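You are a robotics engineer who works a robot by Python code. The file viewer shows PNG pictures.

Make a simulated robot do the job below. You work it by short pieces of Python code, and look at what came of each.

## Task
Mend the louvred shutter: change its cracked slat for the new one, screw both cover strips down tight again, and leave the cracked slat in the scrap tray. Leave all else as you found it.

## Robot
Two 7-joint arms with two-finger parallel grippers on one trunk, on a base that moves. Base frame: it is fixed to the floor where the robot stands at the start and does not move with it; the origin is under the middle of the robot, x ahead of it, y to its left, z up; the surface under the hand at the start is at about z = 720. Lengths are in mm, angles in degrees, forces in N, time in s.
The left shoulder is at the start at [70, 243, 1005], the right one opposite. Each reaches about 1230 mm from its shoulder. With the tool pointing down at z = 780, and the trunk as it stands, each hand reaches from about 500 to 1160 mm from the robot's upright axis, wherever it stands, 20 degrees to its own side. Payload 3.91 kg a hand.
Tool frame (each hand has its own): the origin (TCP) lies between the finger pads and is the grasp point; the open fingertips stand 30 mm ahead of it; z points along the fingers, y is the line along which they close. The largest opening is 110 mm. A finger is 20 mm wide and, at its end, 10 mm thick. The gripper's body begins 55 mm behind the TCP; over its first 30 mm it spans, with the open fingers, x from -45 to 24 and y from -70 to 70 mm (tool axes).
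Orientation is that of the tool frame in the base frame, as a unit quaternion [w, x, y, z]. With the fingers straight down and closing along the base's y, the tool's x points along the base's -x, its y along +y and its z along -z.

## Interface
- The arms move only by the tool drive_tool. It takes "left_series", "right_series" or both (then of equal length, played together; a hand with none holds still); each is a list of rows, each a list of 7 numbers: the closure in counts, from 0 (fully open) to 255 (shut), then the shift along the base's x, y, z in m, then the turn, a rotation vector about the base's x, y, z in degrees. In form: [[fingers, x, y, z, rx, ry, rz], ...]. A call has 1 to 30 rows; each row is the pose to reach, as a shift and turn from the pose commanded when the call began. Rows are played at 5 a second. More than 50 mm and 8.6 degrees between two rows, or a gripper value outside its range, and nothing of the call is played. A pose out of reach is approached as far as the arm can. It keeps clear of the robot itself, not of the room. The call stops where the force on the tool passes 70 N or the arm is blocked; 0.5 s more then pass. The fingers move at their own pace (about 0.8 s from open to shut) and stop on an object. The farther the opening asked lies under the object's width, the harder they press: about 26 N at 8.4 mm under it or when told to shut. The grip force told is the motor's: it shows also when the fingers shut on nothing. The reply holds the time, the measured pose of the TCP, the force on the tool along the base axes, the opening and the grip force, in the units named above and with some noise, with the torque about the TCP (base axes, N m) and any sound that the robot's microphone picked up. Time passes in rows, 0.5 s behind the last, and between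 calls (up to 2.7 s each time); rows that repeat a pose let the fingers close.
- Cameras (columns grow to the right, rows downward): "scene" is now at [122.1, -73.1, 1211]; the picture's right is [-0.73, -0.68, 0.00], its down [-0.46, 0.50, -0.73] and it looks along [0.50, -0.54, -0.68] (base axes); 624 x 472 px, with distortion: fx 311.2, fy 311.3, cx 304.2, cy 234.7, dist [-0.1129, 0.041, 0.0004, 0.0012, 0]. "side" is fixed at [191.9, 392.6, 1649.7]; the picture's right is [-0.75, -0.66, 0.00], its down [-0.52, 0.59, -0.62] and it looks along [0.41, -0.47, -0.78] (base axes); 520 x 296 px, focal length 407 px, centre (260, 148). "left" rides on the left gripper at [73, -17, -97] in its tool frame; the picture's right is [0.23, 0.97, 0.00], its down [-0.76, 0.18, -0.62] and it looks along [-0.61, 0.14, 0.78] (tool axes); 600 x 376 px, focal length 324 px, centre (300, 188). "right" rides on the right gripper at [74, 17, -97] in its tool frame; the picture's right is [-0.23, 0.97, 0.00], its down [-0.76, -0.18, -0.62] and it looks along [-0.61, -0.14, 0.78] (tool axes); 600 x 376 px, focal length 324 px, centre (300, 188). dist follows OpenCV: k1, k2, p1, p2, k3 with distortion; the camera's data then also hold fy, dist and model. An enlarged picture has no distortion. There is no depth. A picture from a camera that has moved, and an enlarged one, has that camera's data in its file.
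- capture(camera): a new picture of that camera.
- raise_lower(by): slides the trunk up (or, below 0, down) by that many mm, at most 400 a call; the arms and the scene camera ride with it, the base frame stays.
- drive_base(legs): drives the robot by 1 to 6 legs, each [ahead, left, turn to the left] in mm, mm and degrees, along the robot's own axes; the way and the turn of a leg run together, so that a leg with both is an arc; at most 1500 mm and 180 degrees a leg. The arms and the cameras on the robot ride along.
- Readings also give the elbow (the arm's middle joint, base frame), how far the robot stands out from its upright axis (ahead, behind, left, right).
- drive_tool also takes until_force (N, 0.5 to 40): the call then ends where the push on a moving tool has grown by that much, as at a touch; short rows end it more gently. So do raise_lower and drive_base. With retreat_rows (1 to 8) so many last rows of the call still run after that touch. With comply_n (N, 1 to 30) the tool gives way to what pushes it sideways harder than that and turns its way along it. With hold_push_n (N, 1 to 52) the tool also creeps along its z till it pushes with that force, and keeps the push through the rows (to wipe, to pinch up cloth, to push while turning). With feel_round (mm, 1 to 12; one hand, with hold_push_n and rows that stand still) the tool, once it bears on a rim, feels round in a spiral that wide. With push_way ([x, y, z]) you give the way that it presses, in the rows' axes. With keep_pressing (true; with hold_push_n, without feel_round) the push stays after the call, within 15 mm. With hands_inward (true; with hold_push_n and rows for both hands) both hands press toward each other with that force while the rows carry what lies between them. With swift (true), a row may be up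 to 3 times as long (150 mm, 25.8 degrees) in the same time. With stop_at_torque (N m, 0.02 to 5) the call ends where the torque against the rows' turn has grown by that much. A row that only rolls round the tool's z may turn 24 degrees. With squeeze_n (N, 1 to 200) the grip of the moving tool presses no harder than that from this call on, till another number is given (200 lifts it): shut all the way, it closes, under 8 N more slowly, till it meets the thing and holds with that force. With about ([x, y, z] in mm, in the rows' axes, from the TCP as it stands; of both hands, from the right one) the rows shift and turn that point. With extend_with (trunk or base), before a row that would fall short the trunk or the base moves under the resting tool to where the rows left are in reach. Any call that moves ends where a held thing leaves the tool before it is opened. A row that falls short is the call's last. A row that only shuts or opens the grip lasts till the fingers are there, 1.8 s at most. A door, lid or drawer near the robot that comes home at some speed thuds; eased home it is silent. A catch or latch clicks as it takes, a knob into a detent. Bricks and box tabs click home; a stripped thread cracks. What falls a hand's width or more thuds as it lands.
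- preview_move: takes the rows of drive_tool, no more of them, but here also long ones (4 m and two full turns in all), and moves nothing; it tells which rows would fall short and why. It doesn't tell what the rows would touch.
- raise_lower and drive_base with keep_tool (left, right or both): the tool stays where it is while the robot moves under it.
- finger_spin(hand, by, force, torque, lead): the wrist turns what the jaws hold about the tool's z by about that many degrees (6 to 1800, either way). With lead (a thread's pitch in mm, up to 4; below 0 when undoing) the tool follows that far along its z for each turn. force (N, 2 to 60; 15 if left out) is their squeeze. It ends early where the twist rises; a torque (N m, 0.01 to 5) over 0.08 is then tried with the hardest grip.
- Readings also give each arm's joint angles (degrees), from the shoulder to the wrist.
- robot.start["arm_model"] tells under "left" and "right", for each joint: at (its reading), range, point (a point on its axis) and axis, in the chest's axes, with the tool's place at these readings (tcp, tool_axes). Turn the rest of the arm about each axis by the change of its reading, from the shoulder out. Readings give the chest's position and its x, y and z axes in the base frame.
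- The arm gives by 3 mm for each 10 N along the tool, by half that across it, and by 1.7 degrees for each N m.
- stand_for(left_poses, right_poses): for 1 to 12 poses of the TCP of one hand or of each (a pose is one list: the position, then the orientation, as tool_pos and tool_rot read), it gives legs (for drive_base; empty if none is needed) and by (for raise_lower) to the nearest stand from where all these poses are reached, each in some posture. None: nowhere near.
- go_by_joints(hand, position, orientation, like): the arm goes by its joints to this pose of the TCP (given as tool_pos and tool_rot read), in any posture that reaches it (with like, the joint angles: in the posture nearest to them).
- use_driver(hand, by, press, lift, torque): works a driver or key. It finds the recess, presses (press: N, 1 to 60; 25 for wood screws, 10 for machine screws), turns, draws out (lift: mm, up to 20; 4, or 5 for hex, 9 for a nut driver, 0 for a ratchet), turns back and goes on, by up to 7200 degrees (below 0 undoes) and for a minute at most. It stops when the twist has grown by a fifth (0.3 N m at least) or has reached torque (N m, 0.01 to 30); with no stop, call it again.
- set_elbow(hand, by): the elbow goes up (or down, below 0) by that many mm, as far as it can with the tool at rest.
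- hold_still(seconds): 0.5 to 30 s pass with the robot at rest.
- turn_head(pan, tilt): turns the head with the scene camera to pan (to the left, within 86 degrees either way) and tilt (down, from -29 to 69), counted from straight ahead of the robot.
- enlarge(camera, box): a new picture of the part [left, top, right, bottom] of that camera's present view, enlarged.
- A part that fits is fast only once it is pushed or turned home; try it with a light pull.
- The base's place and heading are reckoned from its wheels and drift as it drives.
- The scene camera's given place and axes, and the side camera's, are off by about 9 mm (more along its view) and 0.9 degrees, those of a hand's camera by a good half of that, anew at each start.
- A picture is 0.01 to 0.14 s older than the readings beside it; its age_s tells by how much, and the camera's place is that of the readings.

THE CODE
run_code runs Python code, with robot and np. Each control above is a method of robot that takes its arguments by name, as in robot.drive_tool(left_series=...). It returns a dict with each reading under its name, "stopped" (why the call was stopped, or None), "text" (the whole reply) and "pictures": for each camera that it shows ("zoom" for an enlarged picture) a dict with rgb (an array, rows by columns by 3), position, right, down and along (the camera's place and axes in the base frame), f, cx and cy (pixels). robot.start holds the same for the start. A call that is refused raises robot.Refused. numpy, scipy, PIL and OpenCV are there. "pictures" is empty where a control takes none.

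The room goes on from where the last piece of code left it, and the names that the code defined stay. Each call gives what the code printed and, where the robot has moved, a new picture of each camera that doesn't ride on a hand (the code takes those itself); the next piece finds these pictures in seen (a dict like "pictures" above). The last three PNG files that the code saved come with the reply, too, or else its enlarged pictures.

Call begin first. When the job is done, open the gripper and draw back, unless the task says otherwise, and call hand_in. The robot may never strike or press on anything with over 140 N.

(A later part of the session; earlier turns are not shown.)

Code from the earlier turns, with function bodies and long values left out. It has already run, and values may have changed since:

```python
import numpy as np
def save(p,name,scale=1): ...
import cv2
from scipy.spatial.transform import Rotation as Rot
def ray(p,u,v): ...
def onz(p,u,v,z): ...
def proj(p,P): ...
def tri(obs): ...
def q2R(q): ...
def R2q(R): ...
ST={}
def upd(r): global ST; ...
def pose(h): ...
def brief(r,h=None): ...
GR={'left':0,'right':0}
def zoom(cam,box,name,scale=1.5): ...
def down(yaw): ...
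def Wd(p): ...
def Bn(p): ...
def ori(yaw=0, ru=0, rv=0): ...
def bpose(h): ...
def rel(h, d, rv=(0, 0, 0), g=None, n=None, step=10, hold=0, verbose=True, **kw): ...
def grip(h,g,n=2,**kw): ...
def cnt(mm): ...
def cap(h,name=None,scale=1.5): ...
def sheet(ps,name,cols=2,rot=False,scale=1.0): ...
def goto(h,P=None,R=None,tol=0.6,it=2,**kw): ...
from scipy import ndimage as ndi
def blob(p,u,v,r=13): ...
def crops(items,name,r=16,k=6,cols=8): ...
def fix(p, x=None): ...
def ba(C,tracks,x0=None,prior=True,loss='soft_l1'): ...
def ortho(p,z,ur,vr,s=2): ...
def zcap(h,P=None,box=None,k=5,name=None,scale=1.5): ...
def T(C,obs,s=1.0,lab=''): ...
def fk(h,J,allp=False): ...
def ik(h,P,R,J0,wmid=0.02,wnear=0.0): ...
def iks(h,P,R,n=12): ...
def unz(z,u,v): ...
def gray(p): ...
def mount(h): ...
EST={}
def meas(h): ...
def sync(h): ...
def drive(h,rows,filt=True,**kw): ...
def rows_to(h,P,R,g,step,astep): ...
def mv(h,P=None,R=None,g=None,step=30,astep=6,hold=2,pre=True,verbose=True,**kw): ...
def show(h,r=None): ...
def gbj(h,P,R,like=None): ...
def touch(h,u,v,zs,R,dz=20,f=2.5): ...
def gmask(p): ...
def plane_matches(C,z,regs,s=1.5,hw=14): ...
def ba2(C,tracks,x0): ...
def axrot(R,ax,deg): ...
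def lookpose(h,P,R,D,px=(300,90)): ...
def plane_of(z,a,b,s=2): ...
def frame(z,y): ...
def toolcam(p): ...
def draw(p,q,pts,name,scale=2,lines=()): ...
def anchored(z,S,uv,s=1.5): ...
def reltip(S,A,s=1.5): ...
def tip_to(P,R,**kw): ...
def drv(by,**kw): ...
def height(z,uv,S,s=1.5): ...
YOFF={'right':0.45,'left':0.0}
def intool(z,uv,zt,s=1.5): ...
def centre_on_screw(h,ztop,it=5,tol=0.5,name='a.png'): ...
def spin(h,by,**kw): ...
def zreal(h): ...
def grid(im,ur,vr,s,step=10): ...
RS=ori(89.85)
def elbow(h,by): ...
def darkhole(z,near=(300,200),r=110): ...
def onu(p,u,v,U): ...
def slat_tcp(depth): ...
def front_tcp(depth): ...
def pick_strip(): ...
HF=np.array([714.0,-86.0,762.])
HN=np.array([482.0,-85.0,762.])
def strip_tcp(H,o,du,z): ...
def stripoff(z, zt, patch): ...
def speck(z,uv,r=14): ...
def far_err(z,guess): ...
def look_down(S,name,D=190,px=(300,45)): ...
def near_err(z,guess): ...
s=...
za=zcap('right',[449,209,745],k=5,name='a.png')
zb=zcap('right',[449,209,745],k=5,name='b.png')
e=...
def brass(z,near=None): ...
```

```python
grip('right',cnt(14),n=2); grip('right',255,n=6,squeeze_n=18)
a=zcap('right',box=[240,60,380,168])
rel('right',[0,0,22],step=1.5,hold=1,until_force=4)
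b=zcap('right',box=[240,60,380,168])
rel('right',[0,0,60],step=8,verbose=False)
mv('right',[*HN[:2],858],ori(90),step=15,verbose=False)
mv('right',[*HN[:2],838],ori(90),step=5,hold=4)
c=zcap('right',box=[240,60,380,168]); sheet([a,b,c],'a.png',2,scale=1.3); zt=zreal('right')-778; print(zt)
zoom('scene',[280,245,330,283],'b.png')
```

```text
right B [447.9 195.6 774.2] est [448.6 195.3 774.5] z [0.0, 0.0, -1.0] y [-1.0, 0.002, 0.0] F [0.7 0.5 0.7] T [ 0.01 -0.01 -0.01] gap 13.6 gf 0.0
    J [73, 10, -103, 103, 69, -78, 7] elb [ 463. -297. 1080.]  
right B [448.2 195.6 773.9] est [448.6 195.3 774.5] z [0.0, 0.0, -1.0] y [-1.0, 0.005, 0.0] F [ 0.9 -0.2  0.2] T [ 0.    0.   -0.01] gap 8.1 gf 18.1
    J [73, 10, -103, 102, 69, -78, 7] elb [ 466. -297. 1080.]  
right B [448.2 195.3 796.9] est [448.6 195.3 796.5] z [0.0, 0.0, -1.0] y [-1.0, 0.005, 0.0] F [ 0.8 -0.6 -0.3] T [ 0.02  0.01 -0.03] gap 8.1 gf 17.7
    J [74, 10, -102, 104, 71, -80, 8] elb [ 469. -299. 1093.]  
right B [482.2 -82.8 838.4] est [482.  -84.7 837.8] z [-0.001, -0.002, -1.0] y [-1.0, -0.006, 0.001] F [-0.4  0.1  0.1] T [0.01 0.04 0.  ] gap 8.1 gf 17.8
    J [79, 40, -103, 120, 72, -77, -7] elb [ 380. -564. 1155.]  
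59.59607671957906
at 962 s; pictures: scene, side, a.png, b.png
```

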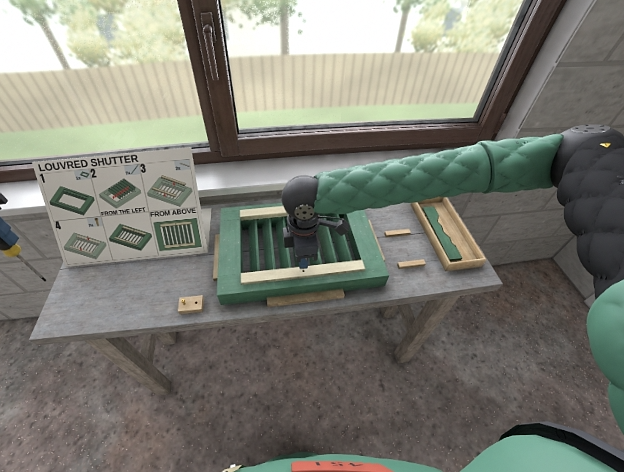

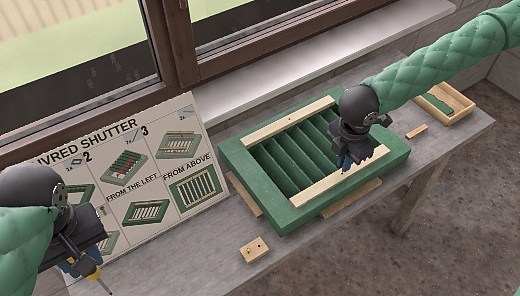

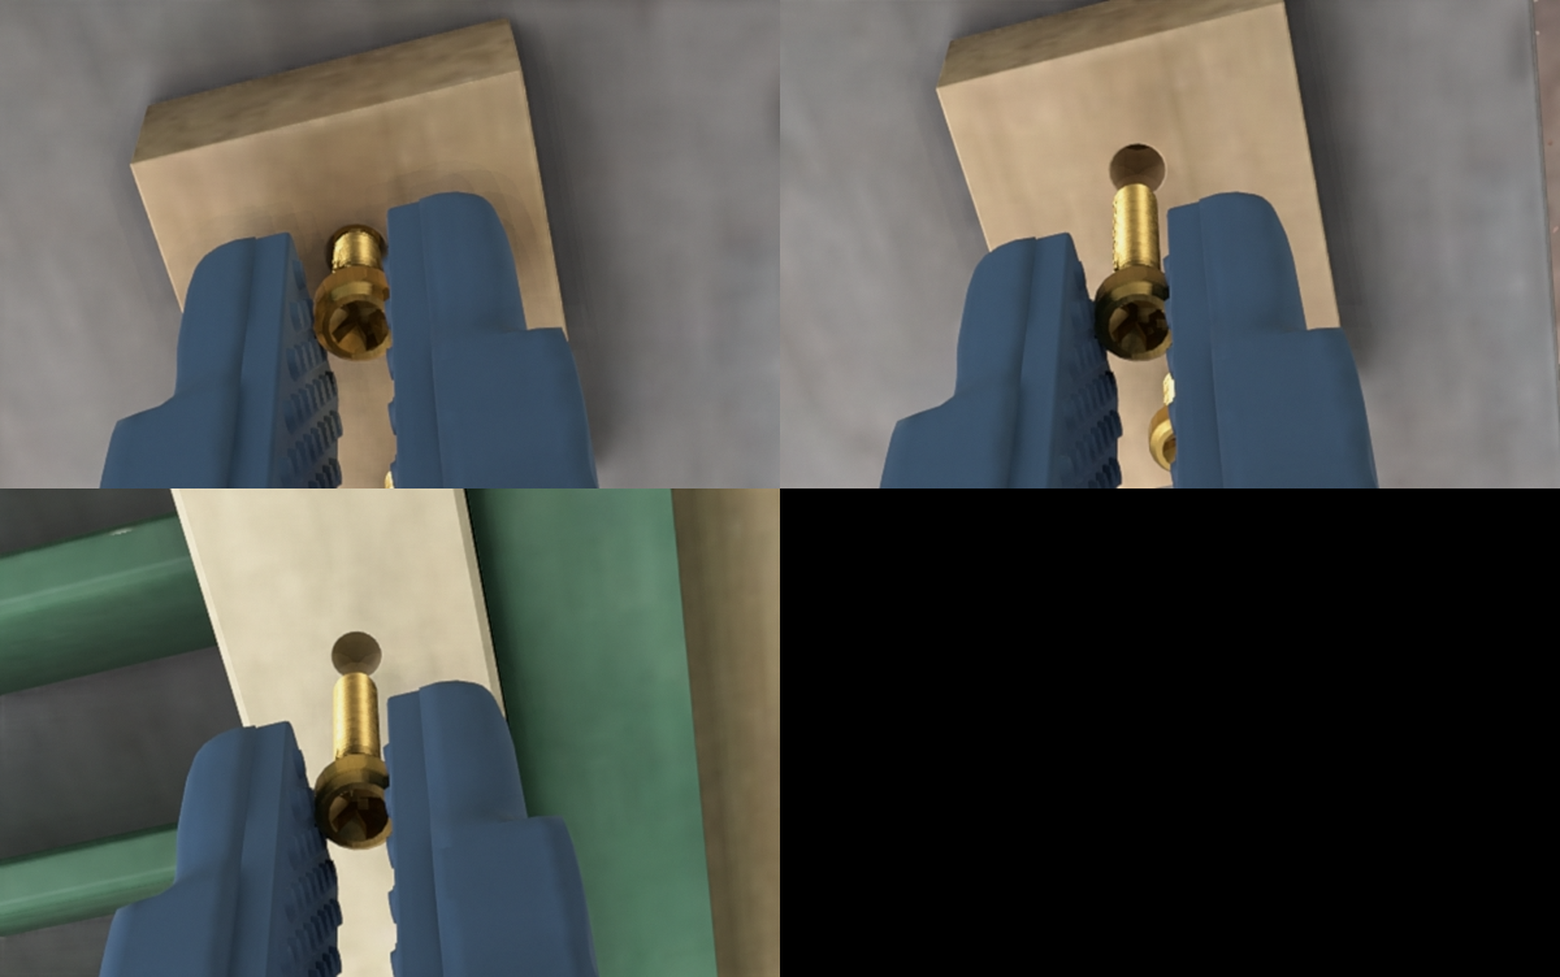

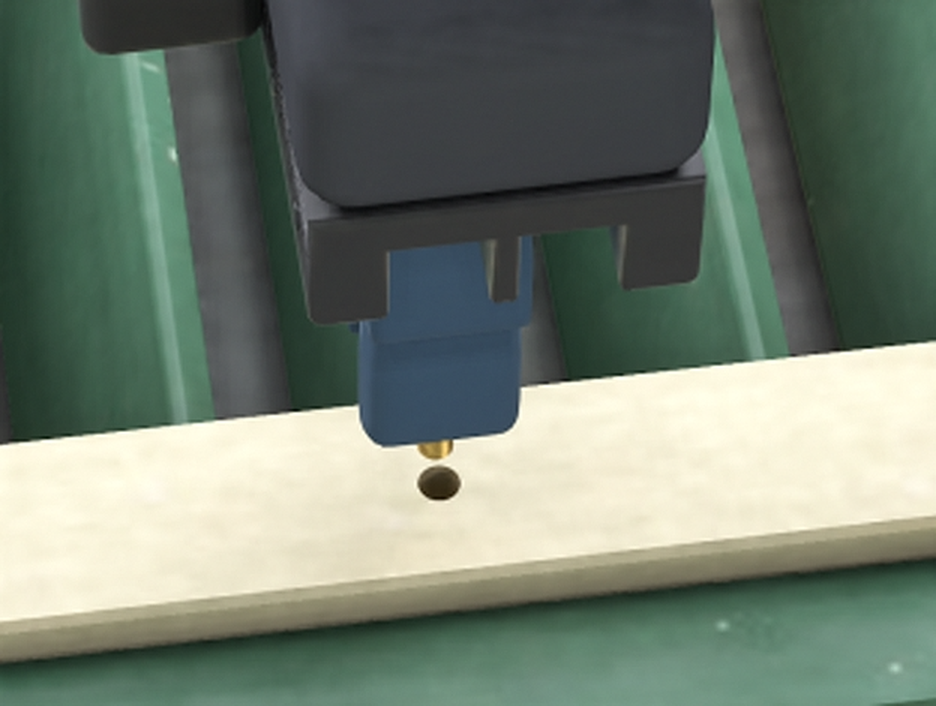

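```python
tipS=intool(c,(355,203),52.7,1.3); o=intool(c,(356,168),zt,1.3); print(tipS,o,intool(c,(355,817-488),23.7,1.3))
d=EST['right'][1].apply([o[0]-tipS[0],o[1]-tipS[1],0])*0.8
rel('right',[d[0],d[1],-4.5],n=3,hold=4,filt=False)
c=zcap('right',box=[260,80,360,143],name='a.png'); zt=zreal('right')-778; print(zt)
zoom('scene',[280,245,330,283],'b.png')
```

```text
[-0.02 -0.48 52.7 ] [ 1.1  -0.08 59.6 ] [ 0.09 -0.47 23.7 ]
right B [480.9 -83.9 833.5] est [481.7 -85.6 833.3] z [-0.001, -0.002, -1.0] y [-1.0, -0.005, 0.001] F [0.8 0.2 0.6] T [0.   0.   0.01] gap 8.1 gf 17.8
    J [78, 40, -103, 120, 71, -77, -7] elb [ 376. -564. 1152.]  
55.22932311831846
at 964 s; pictures: scene, side, a.png, b.png
```

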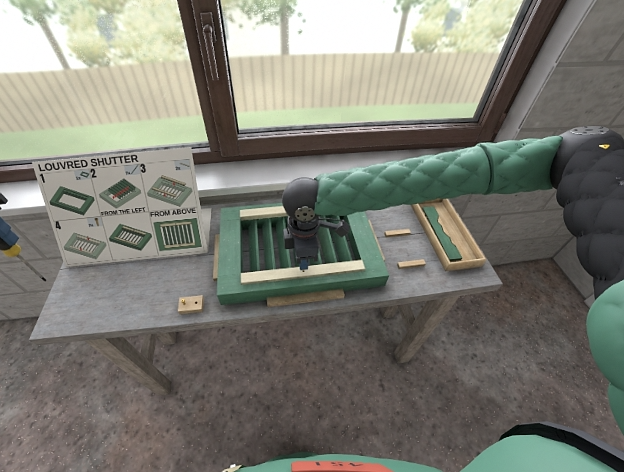

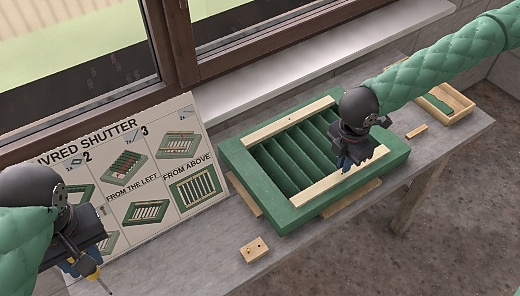

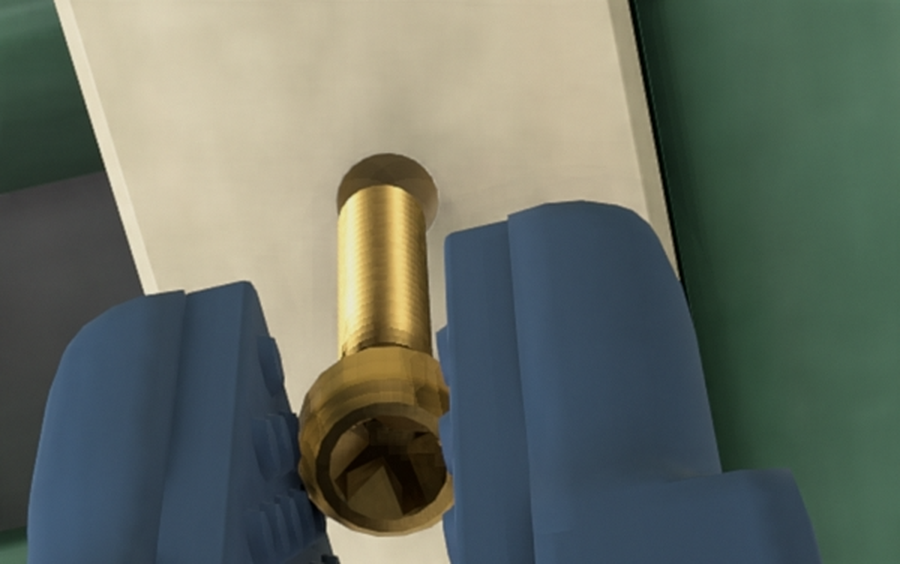

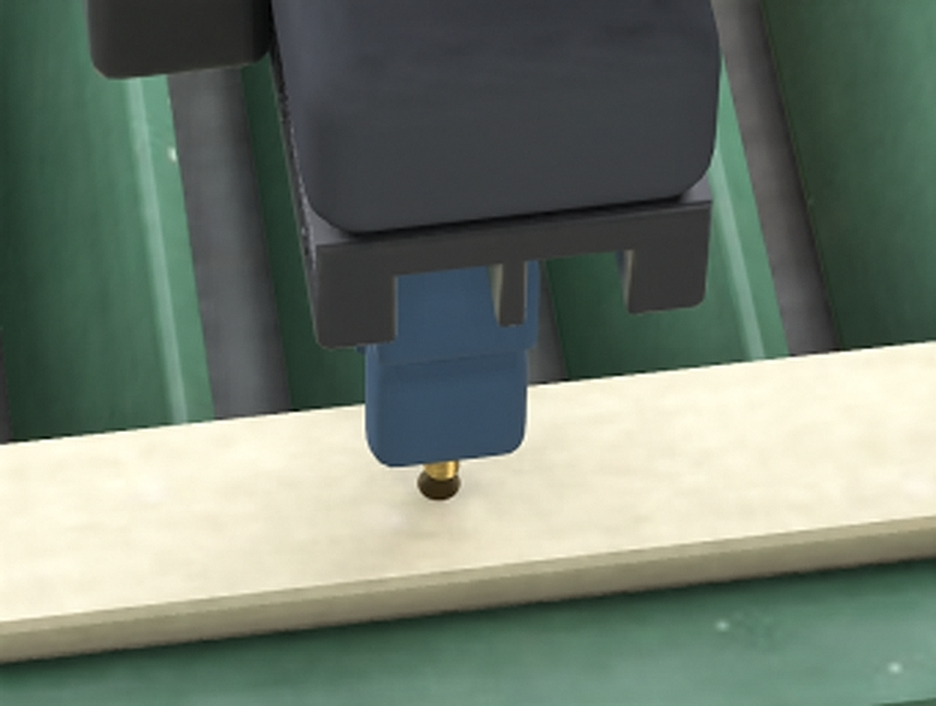

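```python
r=rel('right',[0,0,-24],step=0.85,until_force=2.5)
c=zcap('right',box=[260,80,360,143],name='a.png'); print('tip z',zreal('right')-52.7)
```

```text
right B [480.9 -85.5 813.9] est [481.9 -84.9 813.8] z [0.002, -0.001, -1.0] y [-1.0, -0.005, -0.002] F [ 2.8  0.3 -1.3] T [ 0.04 -0.06  0.02] gap 8.1 gf 17.6
    J [77, 40, -103, 119, 70, -76, -8] elb [ 380. -560. 1143.] STOP stopped in row 25 (right hand): the force on the tool changed by as much as was asked; the commanded pose now  
tip z 761.1072034198451
at 969 s; pictures: scene, side, a.png
```

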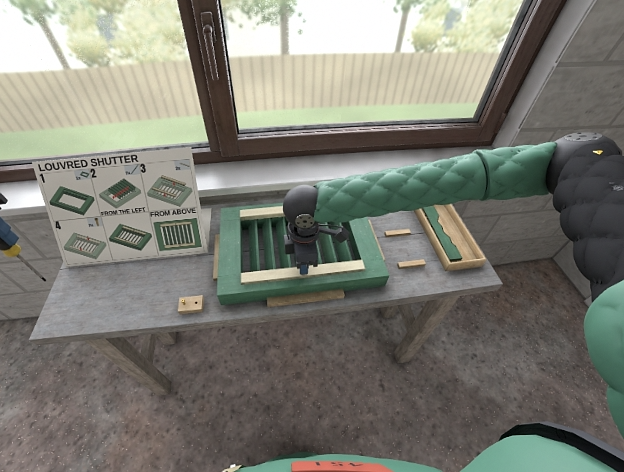

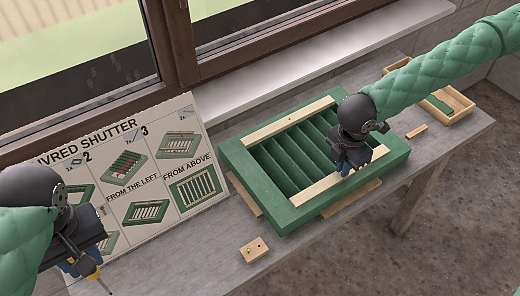

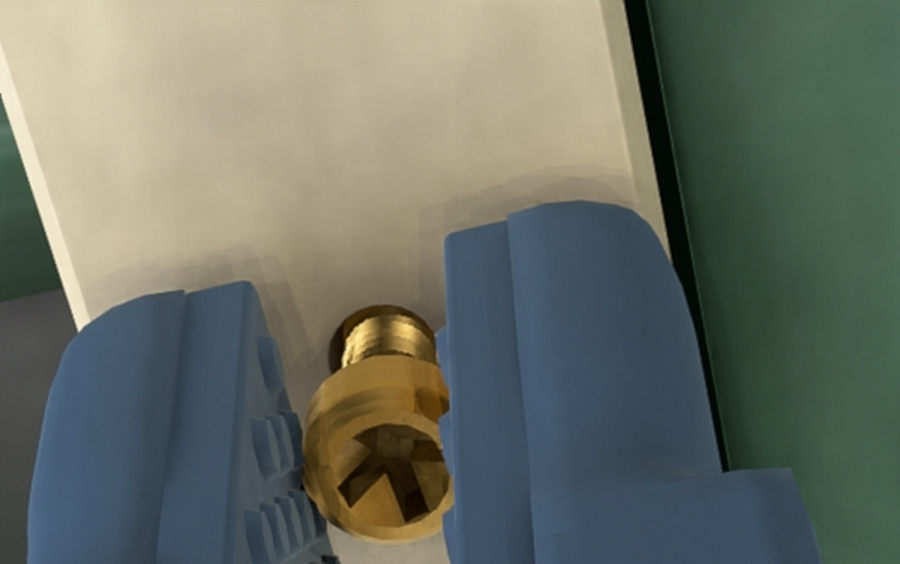

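```python
rel('right',[0.9,0,0],hold=3,filt=False)
r=rel('right',[0,0,-5],step=0.5,until_force=3.5)
c=zcap('right',box=[260,80,360,143],name='a.png'); print('tip z',zreal('right')-52.7)
```

```text
right B [481.  -85.5 813.9] est [482.8 -84.9 813.8] z [0.0, -0.003, -1.0] y [-1.0, -0.008, -0.0] F [-2.5  1.1  0.8] T [0.02 0.09 0.02] gap 8.1 gf 17.2
    J [77, 40, -103, 119, 70, -76, -8] elb [ 380. -560. 1143.]  
right B [481.  -85.5 813.9] est [481.8 -84.9 813.7] z [-0.001, -0.002, -1.0] y [-1.0, -0.008, 0.001] F [-2.1  0.6  0.9] T [0.02 0.08 0.01] gap 8.1 gf 17.7
    J [77, 40, -103, 119, 70, -76, -8] elb [ 380. -560. 1143.] STOP stopped in row 6 (right hand): the force on the tool changed by as much as was asked; the commanded pose now l 
tip z 761.0452804751808
at 972 s; pictures: scene, side, a.png
```

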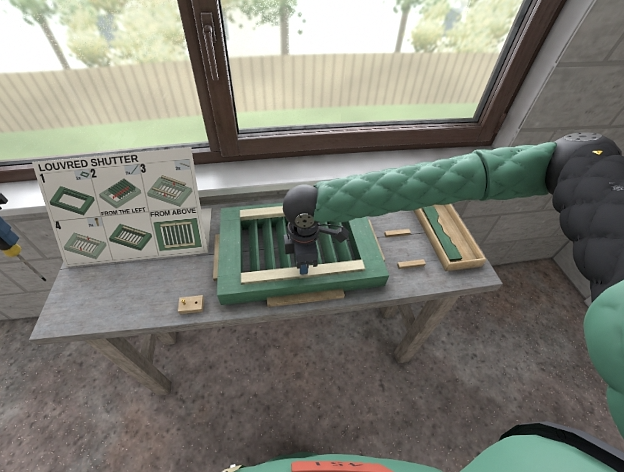

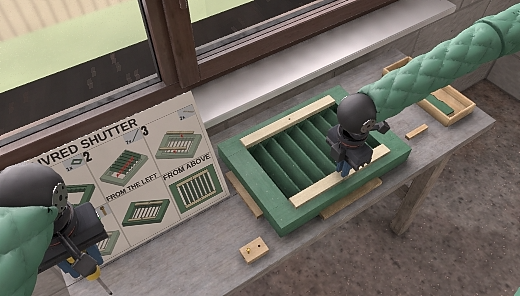

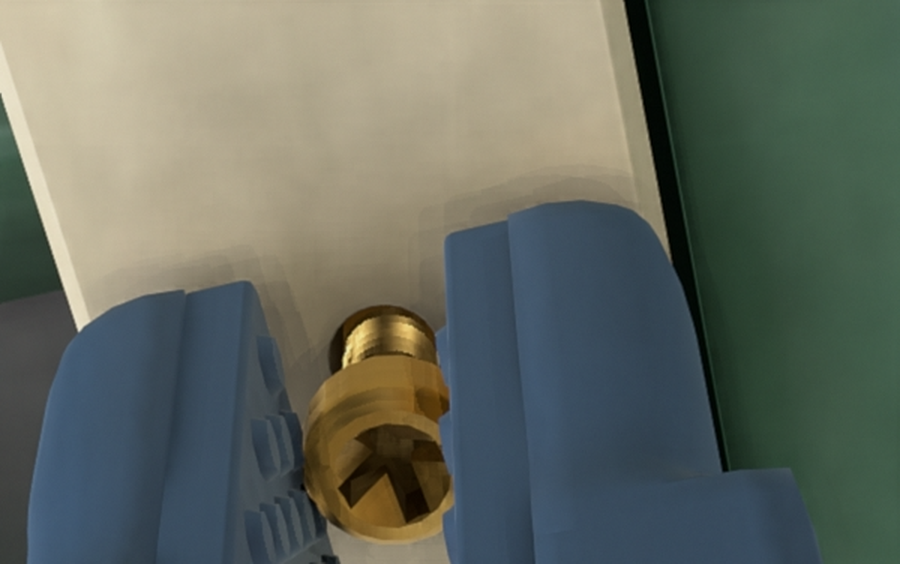

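```python
rel('right',[-0.4,0,0],hold=2,filt=False)
r=spin('right',720,force=12,lead=2.0)
c=zcap('right',box=[240,80,380,168],name='a.png')
```

```text
right B [481.  -85.5 813.9] est [481.4 -84.9 813.7] z [-0.001, -0.002, -1.0] y [-1.0, -0.008, 0.001] F [-3.  -0.2  0.2] T [0.04 0.08 0.03] gap 8.1 gf 17.5
    J [77, 40, -103, 119, 70, -76, -8] elb [ 380. -560. 1143.]  
right B [481.7 -86.7 810.9] est [482.2 -86.  810.4] z [-0.011, 0.006, -1.0] y [1.0, -0.005, -0.011] F [ 0.2 -0.4 -0.1] T [0.01 0.01 0.02] gap 14.9 gf 0.0
    J [28, 28, -45, 118, 44, -114, 148] elb [ 206. -472.  829.]  ['fingers rolled: 720.0', 'strokes: 5']
at 1009 s; pictures: scene, side, a.png
```

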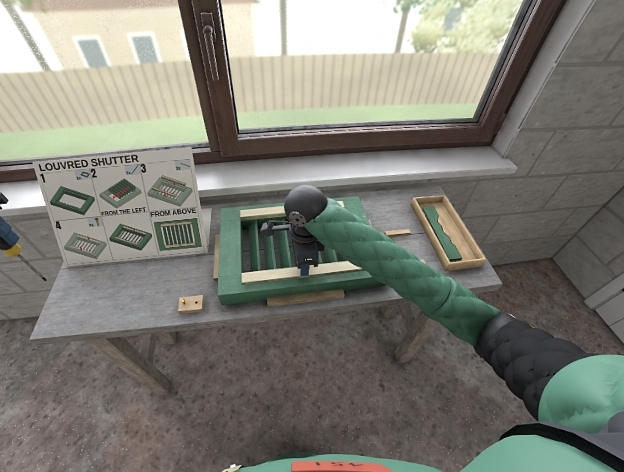

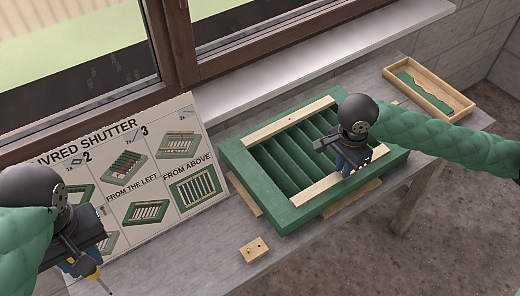

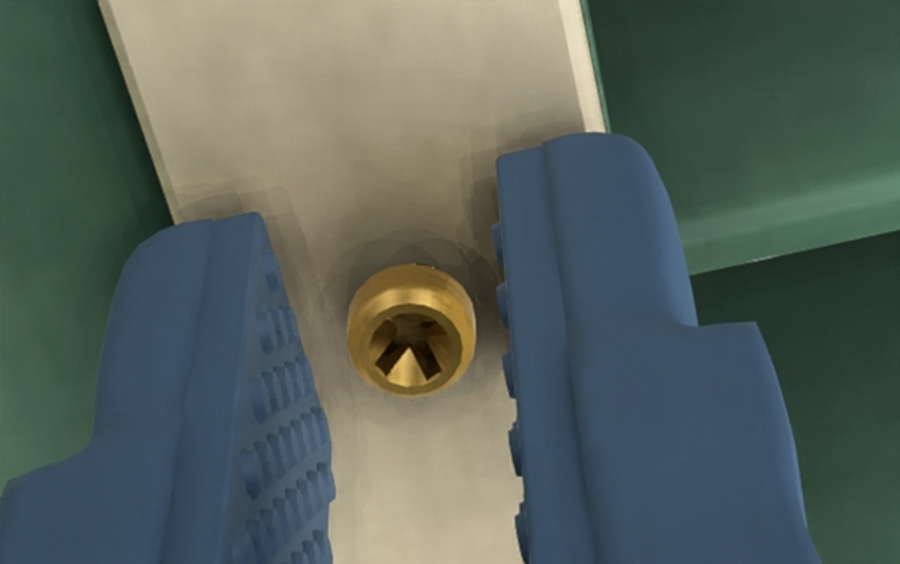

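```python
grip('right',cnt(24),n=2)
rel('right',[0,0,14],step=3,hold=0,verbose=False)
elbow('right',280)
rel('right',[0,0,50],step=10,hold=0,verbose=False)
mv('right',[475,0,880],ori(0),verbose=False,hold=0)
mv('right',[460,200,870],ori(90),verbose=False,hold=0)
mv('right',[450.5,224.3,810],ori(90),hold=3,verbose=False)
mv('right',[450.5,224.3,786],ori(90),step=6,hold=3)
o=centre_on_screw('right',750.5,it=2,tol=1.0)
mv('right',[*EST['right'][0][:2],774.3],ori(90),step=2,until_force=3,pre=False)
o=centre_on_screw('right',750.5,it=4,tol=0.8)
```

```text
right B [481.6 -86.7 810.6] est [482.2 -86.  810.4] z [-0.012, 0.007, -1.0] y [1.0, -0.005, -0.012] F [-1.   0.9  1.3] T [-0.04 -0.01 -0.01] gap 24.1 gf 0.1
    J [28, 28, -45, 118, 44, -114, 148] elb [ 207. -471.  832.]  
right B [481.8 -86.4 824.7] est [482.2 -85.8 823.6] z [-0.012, 0.007, -1.0] y [1.0, -0.005, -0.012] F [-0.1  0.2  0.1] T [-0.02  0.    0.02] gap 24.1 gf 0.0
    J [77, 41, -102, 119, 71, -77, 172] elb [ 376. -566. 1139.]  
right B [449.2 224.  786.9] est [450.1 224.1 786. ] z [-0.003, -0.0, -1.0] y [-1.0, 0.002, 0.003] F [-0.2  0.6  0.1] T [-0.01  0.02 -0.01] gap 24.1 gf 0.2
    J [82, 5, -111, 100, 77, -70, 10] elb [ 485. -249. 1157.]  
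  off [-0.14 -1.1  36.8 ] w 80
  off [ 0.11  0.48 37.01] w 80
right B [450.4 224.5 775.7] est [450.9 224.3 774.6] z [-0.003, -0.0, -1.0] y [-1.0, 0.002, 0.003] F [ 0.7  0.9 -0.8] T [0.   0.   0.01] gap 24.1 gf 0.1
    J [81, 4, -112, 100, 76, -70, 10] elb [ 486. -245. 1150.]  
  off [ 0.29  0.22 25.77] w 85
at 1028 s; pictures: scene, side, a.png
```

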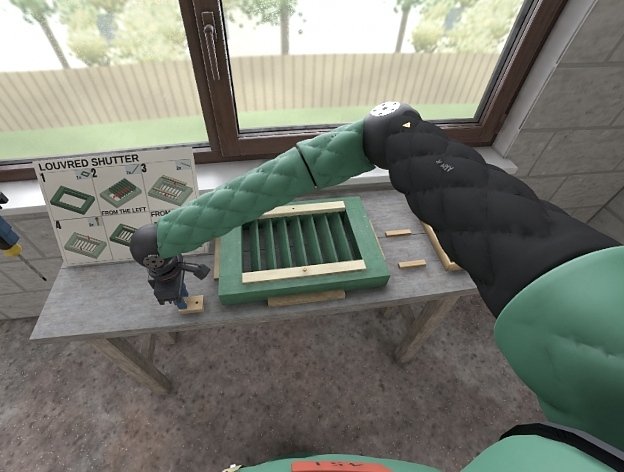

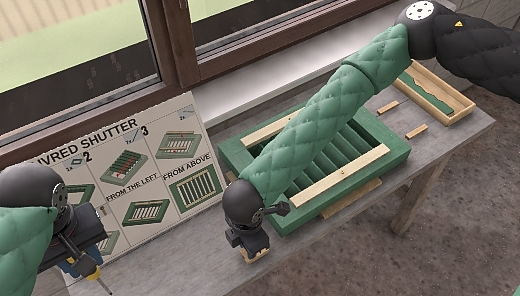

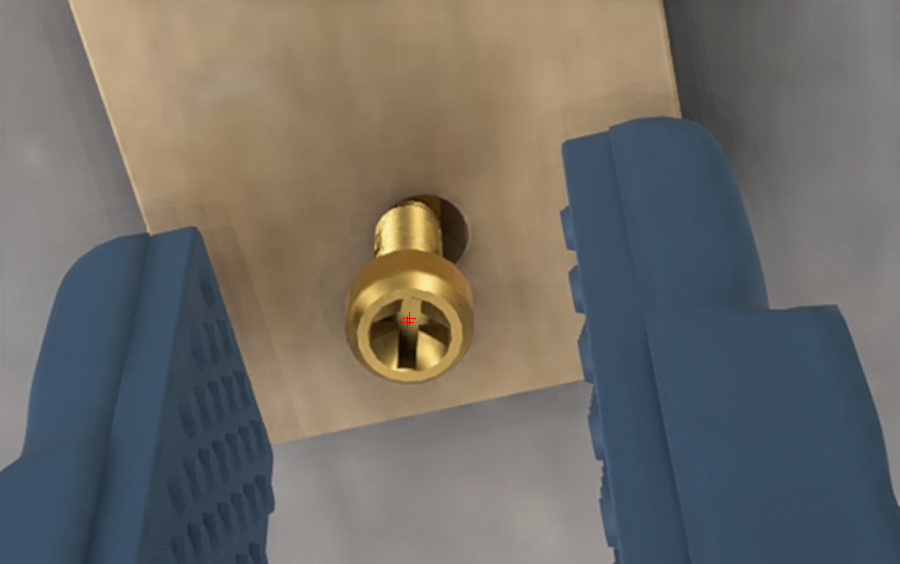

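```python
grip('right',cnt(14),n=2); grip('right',255,n=6,squeeze_n=18)
a=zcap('right',box=[240,60,380,168])
r=rel('right',[0,0,22],step=1.5,hold=1,until_force=5)
assert not r['stopped']
b=zcap('right',box=[240,60,380,168])
rel('right',[0,0,70],step=8,verbose=False)
mv('right',[560,50,865],ori(90),step=15,verbose=False,hold=0)
mv('right',[*HF[:2],858],ori(90),step=15,verbose=False)
mv('right',[*HF[:2],837],ori(90),step=5,hold=4)
c=zcap('right',box=[260,80,360,143],name='b.png'); sheet([a,b],'a.png',2,scale=1.3); zt=zreal('right')-778; print(zt)
zoom('scene',[268,185,318,223],'c.png')
```

```text
right B [450.7 224.1 775.1] est [450.9 224.3 774.6] z [-0.007, -0.002, -1.0] y [-1.0, 0.002, 0.007] F [-0.1 -0.3 -0.1] T [ 0.   -0.01  0.  ] gap 14.1 gf 0.0
    J [81, 4, -112, 99, 77, -70, 10] elb [ 485. -248. 1147.]  
right B [449.5 224.7 774.8] est [450.9 224.3 774.6] z [0.001, 0.002, -1.0] y [-1.0, -0.001, -0.001] F [0.5 0.5 2. ] T [0.04 0.   0.01] gap 8.1 gf 18.5
    J [81, 4, -112, 100, 76, -70, 10] elb [ 485. -248. 1147.]  
right B [449.8 224.8 796.1] est [450.9 224.3 796.6] z [-0.0, 0.003, -1.0] y [-1.0, -0.001, 0.0] F [-0.5  0.9  0.5] T [-0.01 -0.   -0.02] gap 8.1 gf 18.8
    J [82, 5, -110, 101, 77, -71, 10] elb [ 487. -248. 1162.]  
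right B [713.8 -84.8 838.2] est [714.1 -85.8 837.2] z [-0.0, 0.003, -1.0] y [-1.0, -0.001, 0.0] F [-0.1  0.2  0.2] T [0.02 0.01 0.  ] gap 8.1 gf 18.6
    J [87, 30, -109, 88, 87, -69, -30] elb [ 442. -476. 1212.]  
59.61543750281214
at 1046 s; pictures: scene, side, b.png, a.png, c.png
```

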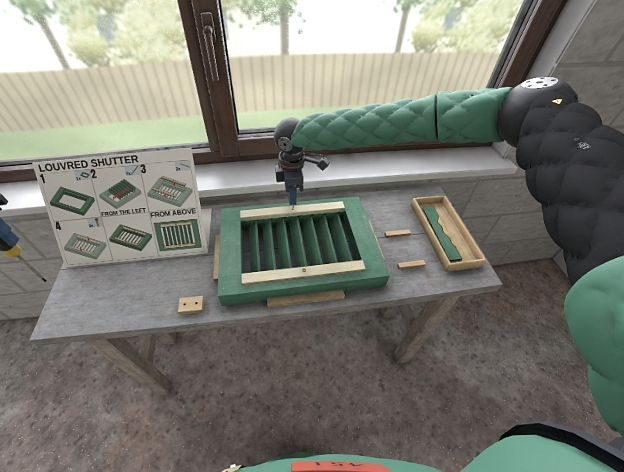

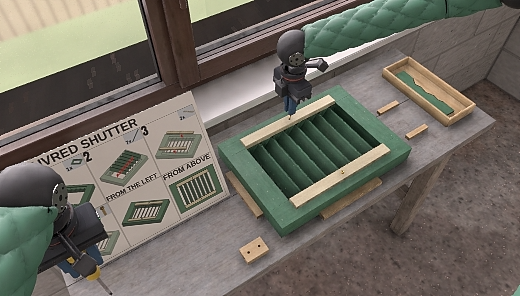

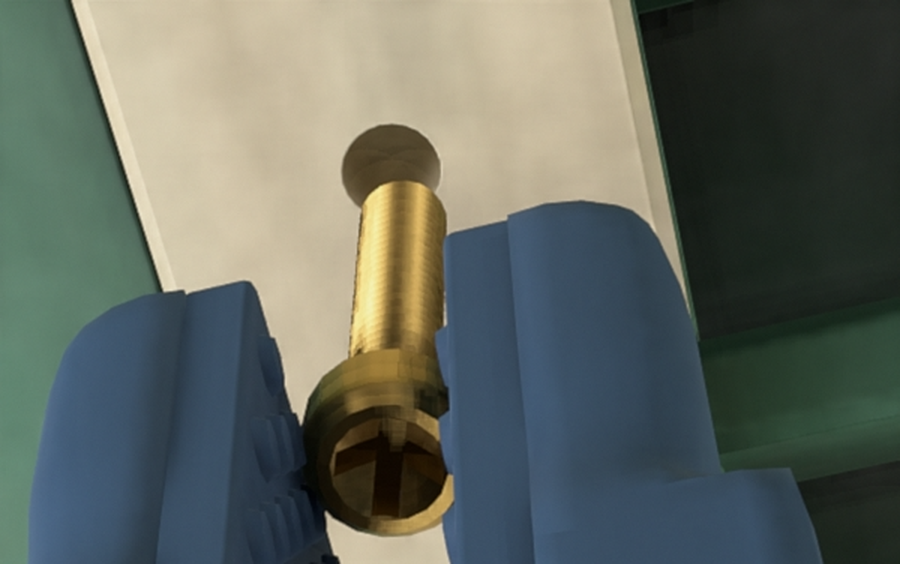

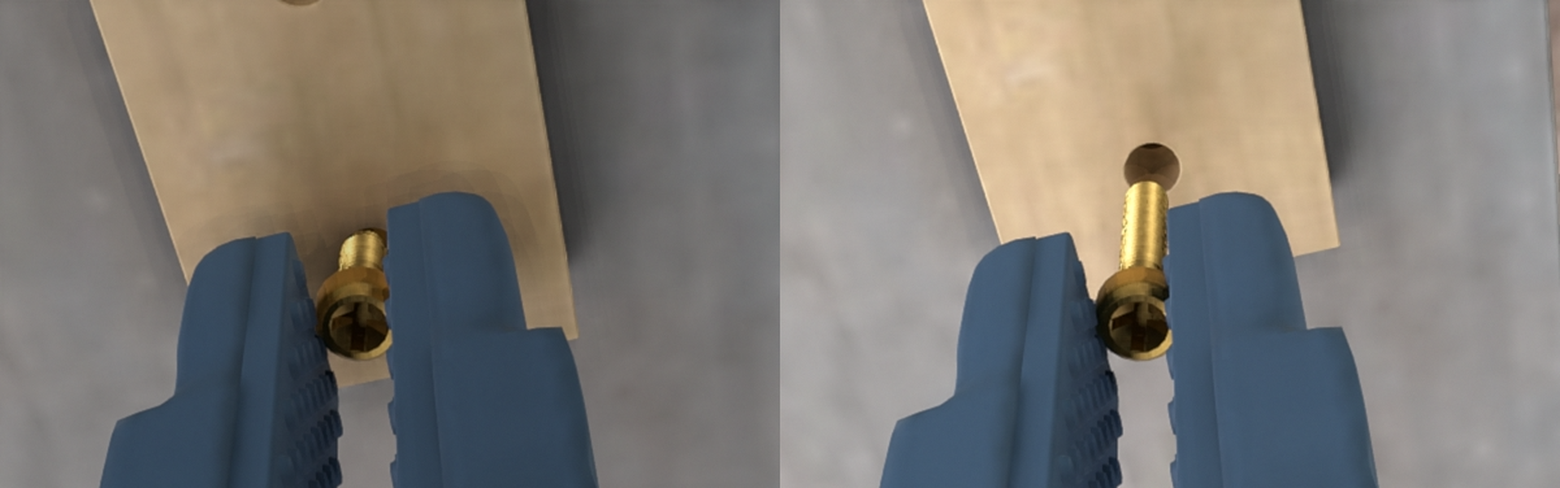

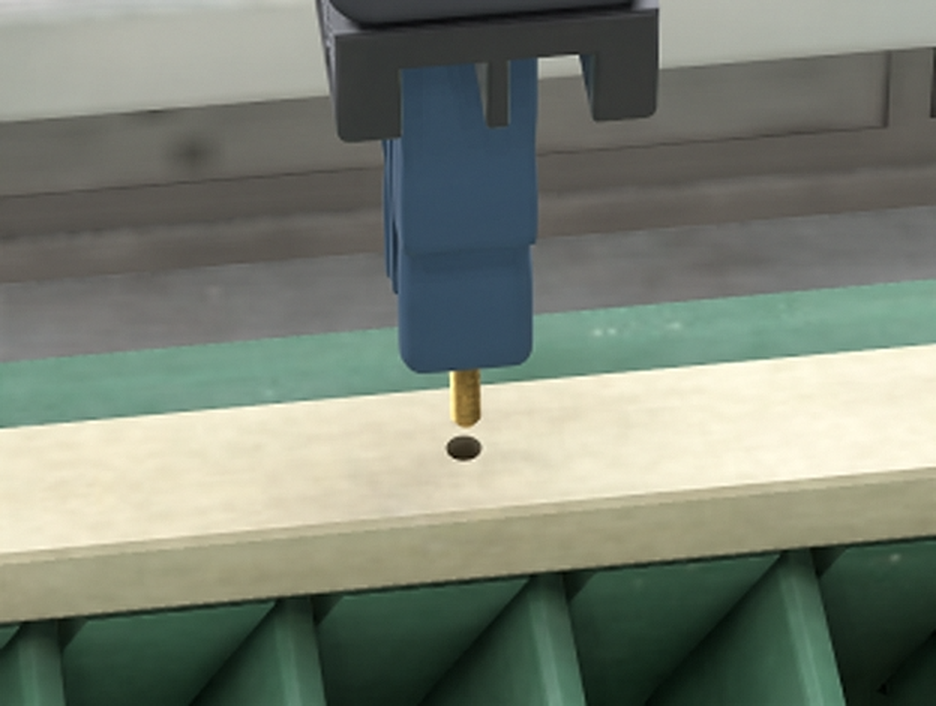

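```python
tipS=intool(c,(404,219),53,1.5); hd=intool(c,(386,473),24,1.5); o=intool(c,(392,170),zt,1.5); print(tipS,hd,o)
P0,R0=EST['right']; Hw=P0+R0.apply(o)
sa=tipS-hd; sa[0]=0; sa/=np.linalg.norm(sa); w=R0.apply(sa); axv=np.cross(w,[0,0,-1]); R1=Rot.from_rotvec(axv)*R0; print(np.degrees(np.linalg.norm(axv)))
P1=Hw+[0,0,2.5]-R1.apply(tipS)
rows=rows_to('right',P1,R1,None,2,1); drive('right',rows+[rows[-1]]*4,filt=False); show('right')
c=zcap('right',box=[260,80,360,143],name='b.png'); zt=zreal('right')-778; print(zt)
zoom('scene',[268,185,318,223],'c.png')
```

```text
[-0.26  0.83 53.  ] [-0.2  -0.27 24.  ] [-0.03  0.21 59.62]
2.179777198662658
right B [712.6 -85.7 834.3] est [712.7 -86.  833.1] z [0.037, -0.001, -0.999] y [-0.999, -0.001, -0.037] F [0.7 0.2 0.5] T [-0.    0.01  0.  ] gap 8.1 gf 18.7
    J [87, 30, -109, 90, 85, -68, -28] elb [ 438. -479. 1208.]  
55.78583080338399
at 1047 s; pictures: scene, side, b.png, c.png
```

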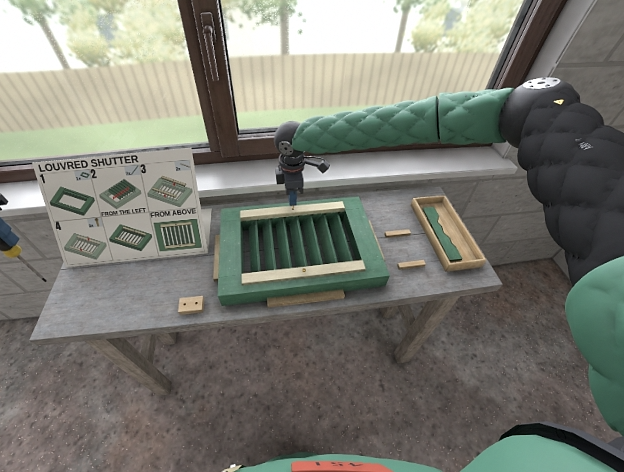

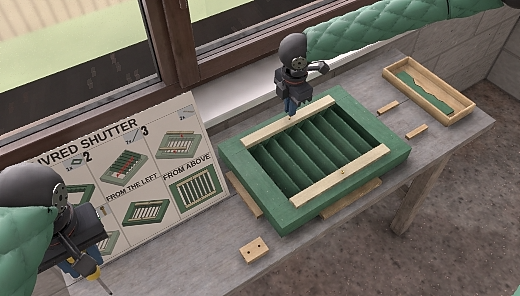

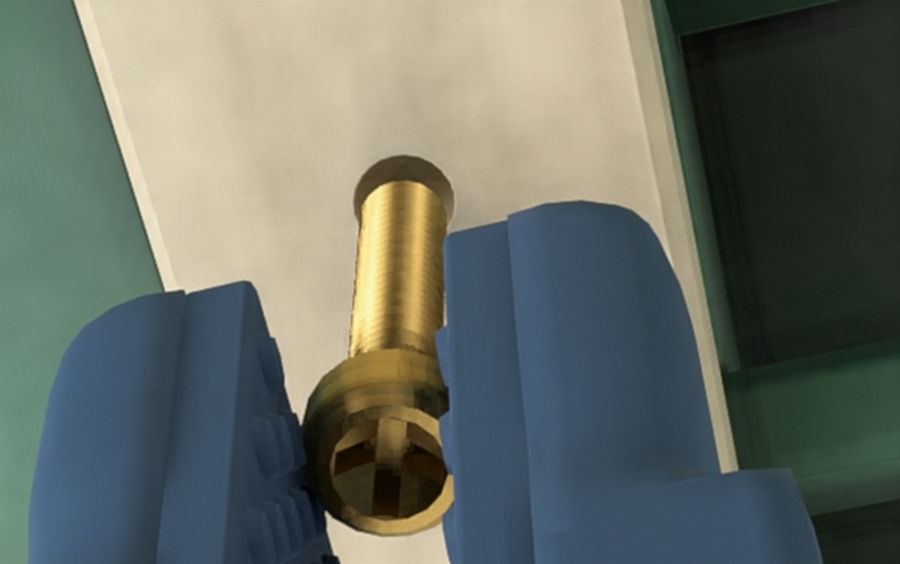

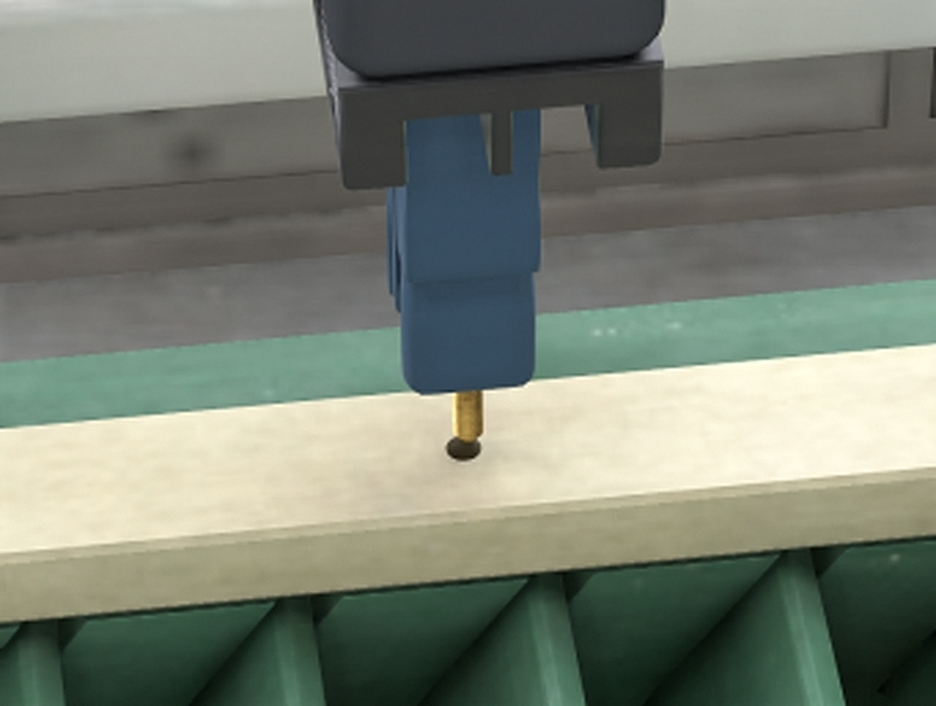

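```python
rel('right',[0,0.5,-1],hold=2,filt=False)
r=rel('right',[0,0,-23],step=0.8,until_force=2.5)
c=zcap('right',box=[260,80,360,143],name='a.png'); print('tip z',zreal('right')-53)
```

```text
right B [712.5 -85.3 833.1] est [712.7 -85.5 832.1] z [0.037, -0.001, -0.999] y [-0.999, -0.001, -0.037] F [-0.1 -0.   0.7] T [0.01 0.01 0.  ] gap 8.1 gf 19.0
    J [87, 30, -109, 90, 85, -68, -28] elb [ 439. -478. 1207.]  
right B [710.8 -84.4 815.6] est [711.8 -85.1 815.3] z [0.037, -0.001, -0.999] y [-0.999, 0.002, -0.037] F [ 1.  -0.7  0. ] T [-0.01 -0.03 -0.02] gap 8.1 gf 18.2
    J [85, 30, -109, 89, 84, -67, -28] elb [ 441. -474. 1201.] STOP stopped in row 23 (right hand): the force on the tool changed by as much as was asked; the commanded pose now  
tip z 762.3255624707526
at 1053 s; pictures: scene, side, a.png
```

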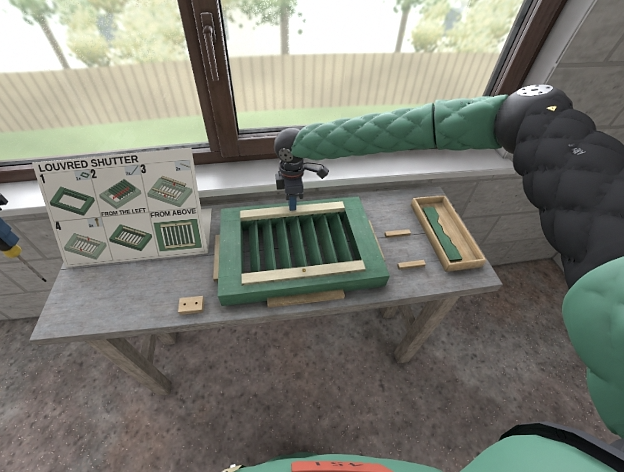

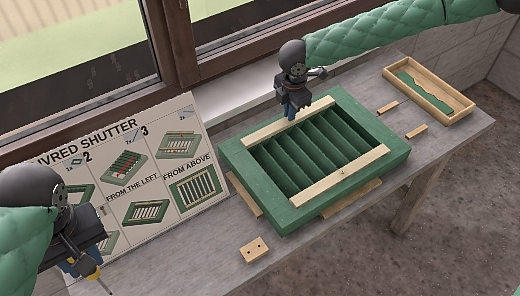

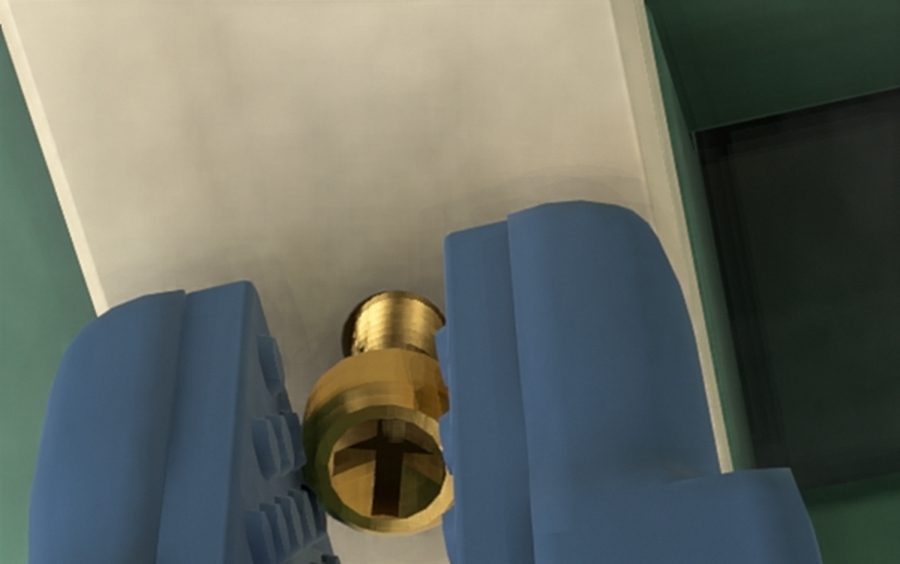

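```python
rel('right',[0.9,0.3,0],hold=3,filt=False)
r=rel('right',[0,0,-5],step=0.5,until_force=3.5)
c=zcap('right',box=[260,80,360,143],name='a.png'); print('tip z',zreal('right')-53)
```

```text
right B [710.9 -84.3 815.1] est [712.7 -84.8 815.3] z [0.038, -0.004, -0.999] y [-0.999, 0.001, -0.038] F [ 0.3 -2.3 -0.5] T [-0.05 -0.04 -0.01] gap 8.1 gf 18.7
    J [85, 30, -109, 89, 84, -67, -28] elb [ 438. -473. 1198.]  
right B [712.9 -85.2 815. ] est [712.8 -86.  814.1] z [0.036, -0.005, -0.999] y [-0.999, -0.001, -0.036] F [ 0.9 -1.7 -2.4] T [-0.03  0.   -0.01] gap 8.1 gf 18.9
    J [85, 30, -109, 89, 84, -67, -28] elb [ 438. -473. 1198.] STOP stopped in row 3 (right hand): the force on the tool changed by as much as was asked; the commanded pose now l 
tip z 761.1203780647704
at 1055 s; pictures: scene, side, a.png
```

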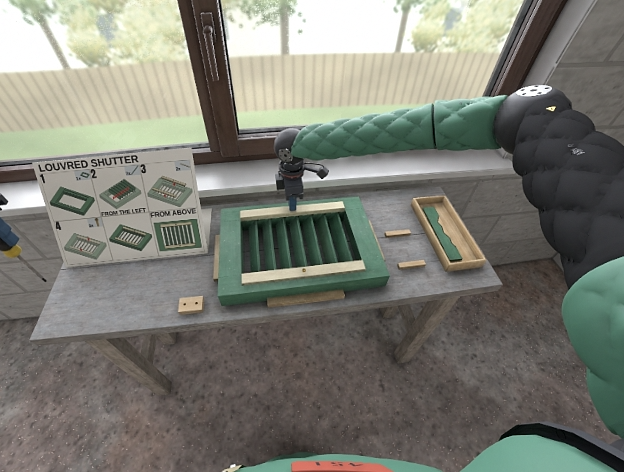

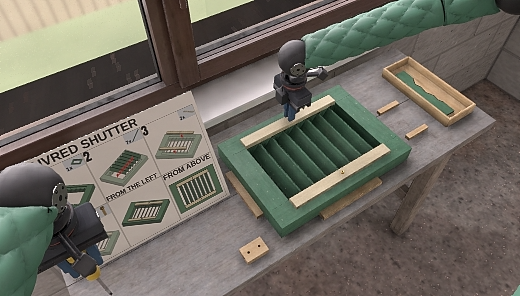

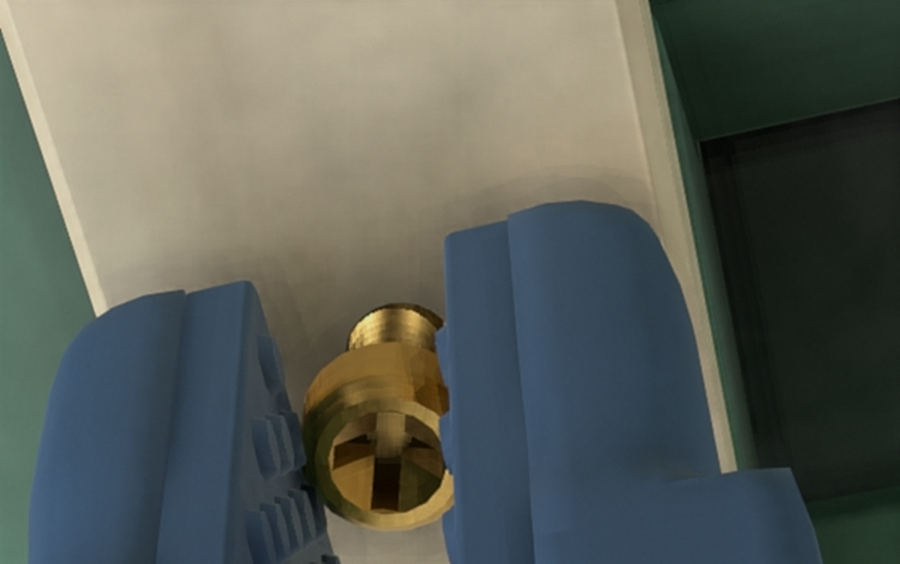

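```python
show('right'); show('left')
print(GR, EST)
```

```text
right B [712.9 -85.2 815. ] est [712.8 -86.  814.1] z [0.036, -0.005, -0.999] y [-0.999, -0.001, -0.036] F [ 0.9 -1.7 -2.4] T [-0.03  0.   -0.01] gap 8.1 gf 18.9
    J [85, 30, -109, 89, 84, -67, -28] elb [ 438. -473. 1198.] STOP stopped in row 3 (right hand): the force on the tool changed by as much as was asked; the commanded pose now l 
left B [ 477.4  519.6 1019.6] est [ 479.5  520.  1019.9] z [-0.001, -0.004, -1.0] y [0.005, 1.0, -0.004] F [-0.5  0.3 -1.7] T [-0.01  0.02 -0.01] gap 29.1 gf 26.5
    J [62, 83, -64, 120, 86, -90, 35] elb [  39.  775. 1215.] STOP stopped in row 3 (right hand): the force on the tool changed by as much as was asked; the commanded pose now l 
{'left': 255, 'right': 255} {'left': (array([ 479.51,  519.96, 1019.87]), Rotation.from_matrix(array([[-1.,  0., -0.],
                            [ 0.,  1., -0.],
                            [ 0., -0., -1.]]))), 'right': (array([712.8 , -85.99, 814.12]), Rotation.from_matrix(array([[ 0.  , -1.  ,  0.04],
                            [-1.  , -0.  , -0.  ],
                            [ 0.  , -0.04, -1.  ]])))}
at 1055 s; pictures: none, as the robot has not moved
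```

```python
a=zcap('right',box=[200,60,420,198])
b=zoom('scene',[268,175,328,220],'s.png')
sheet([a],'a.png',1,scale=1.5)
print(YOFF)
```

```text
{'right': 0.45, 'left': 0.0}
at 1055 s; pictures: s.png, a.png
```

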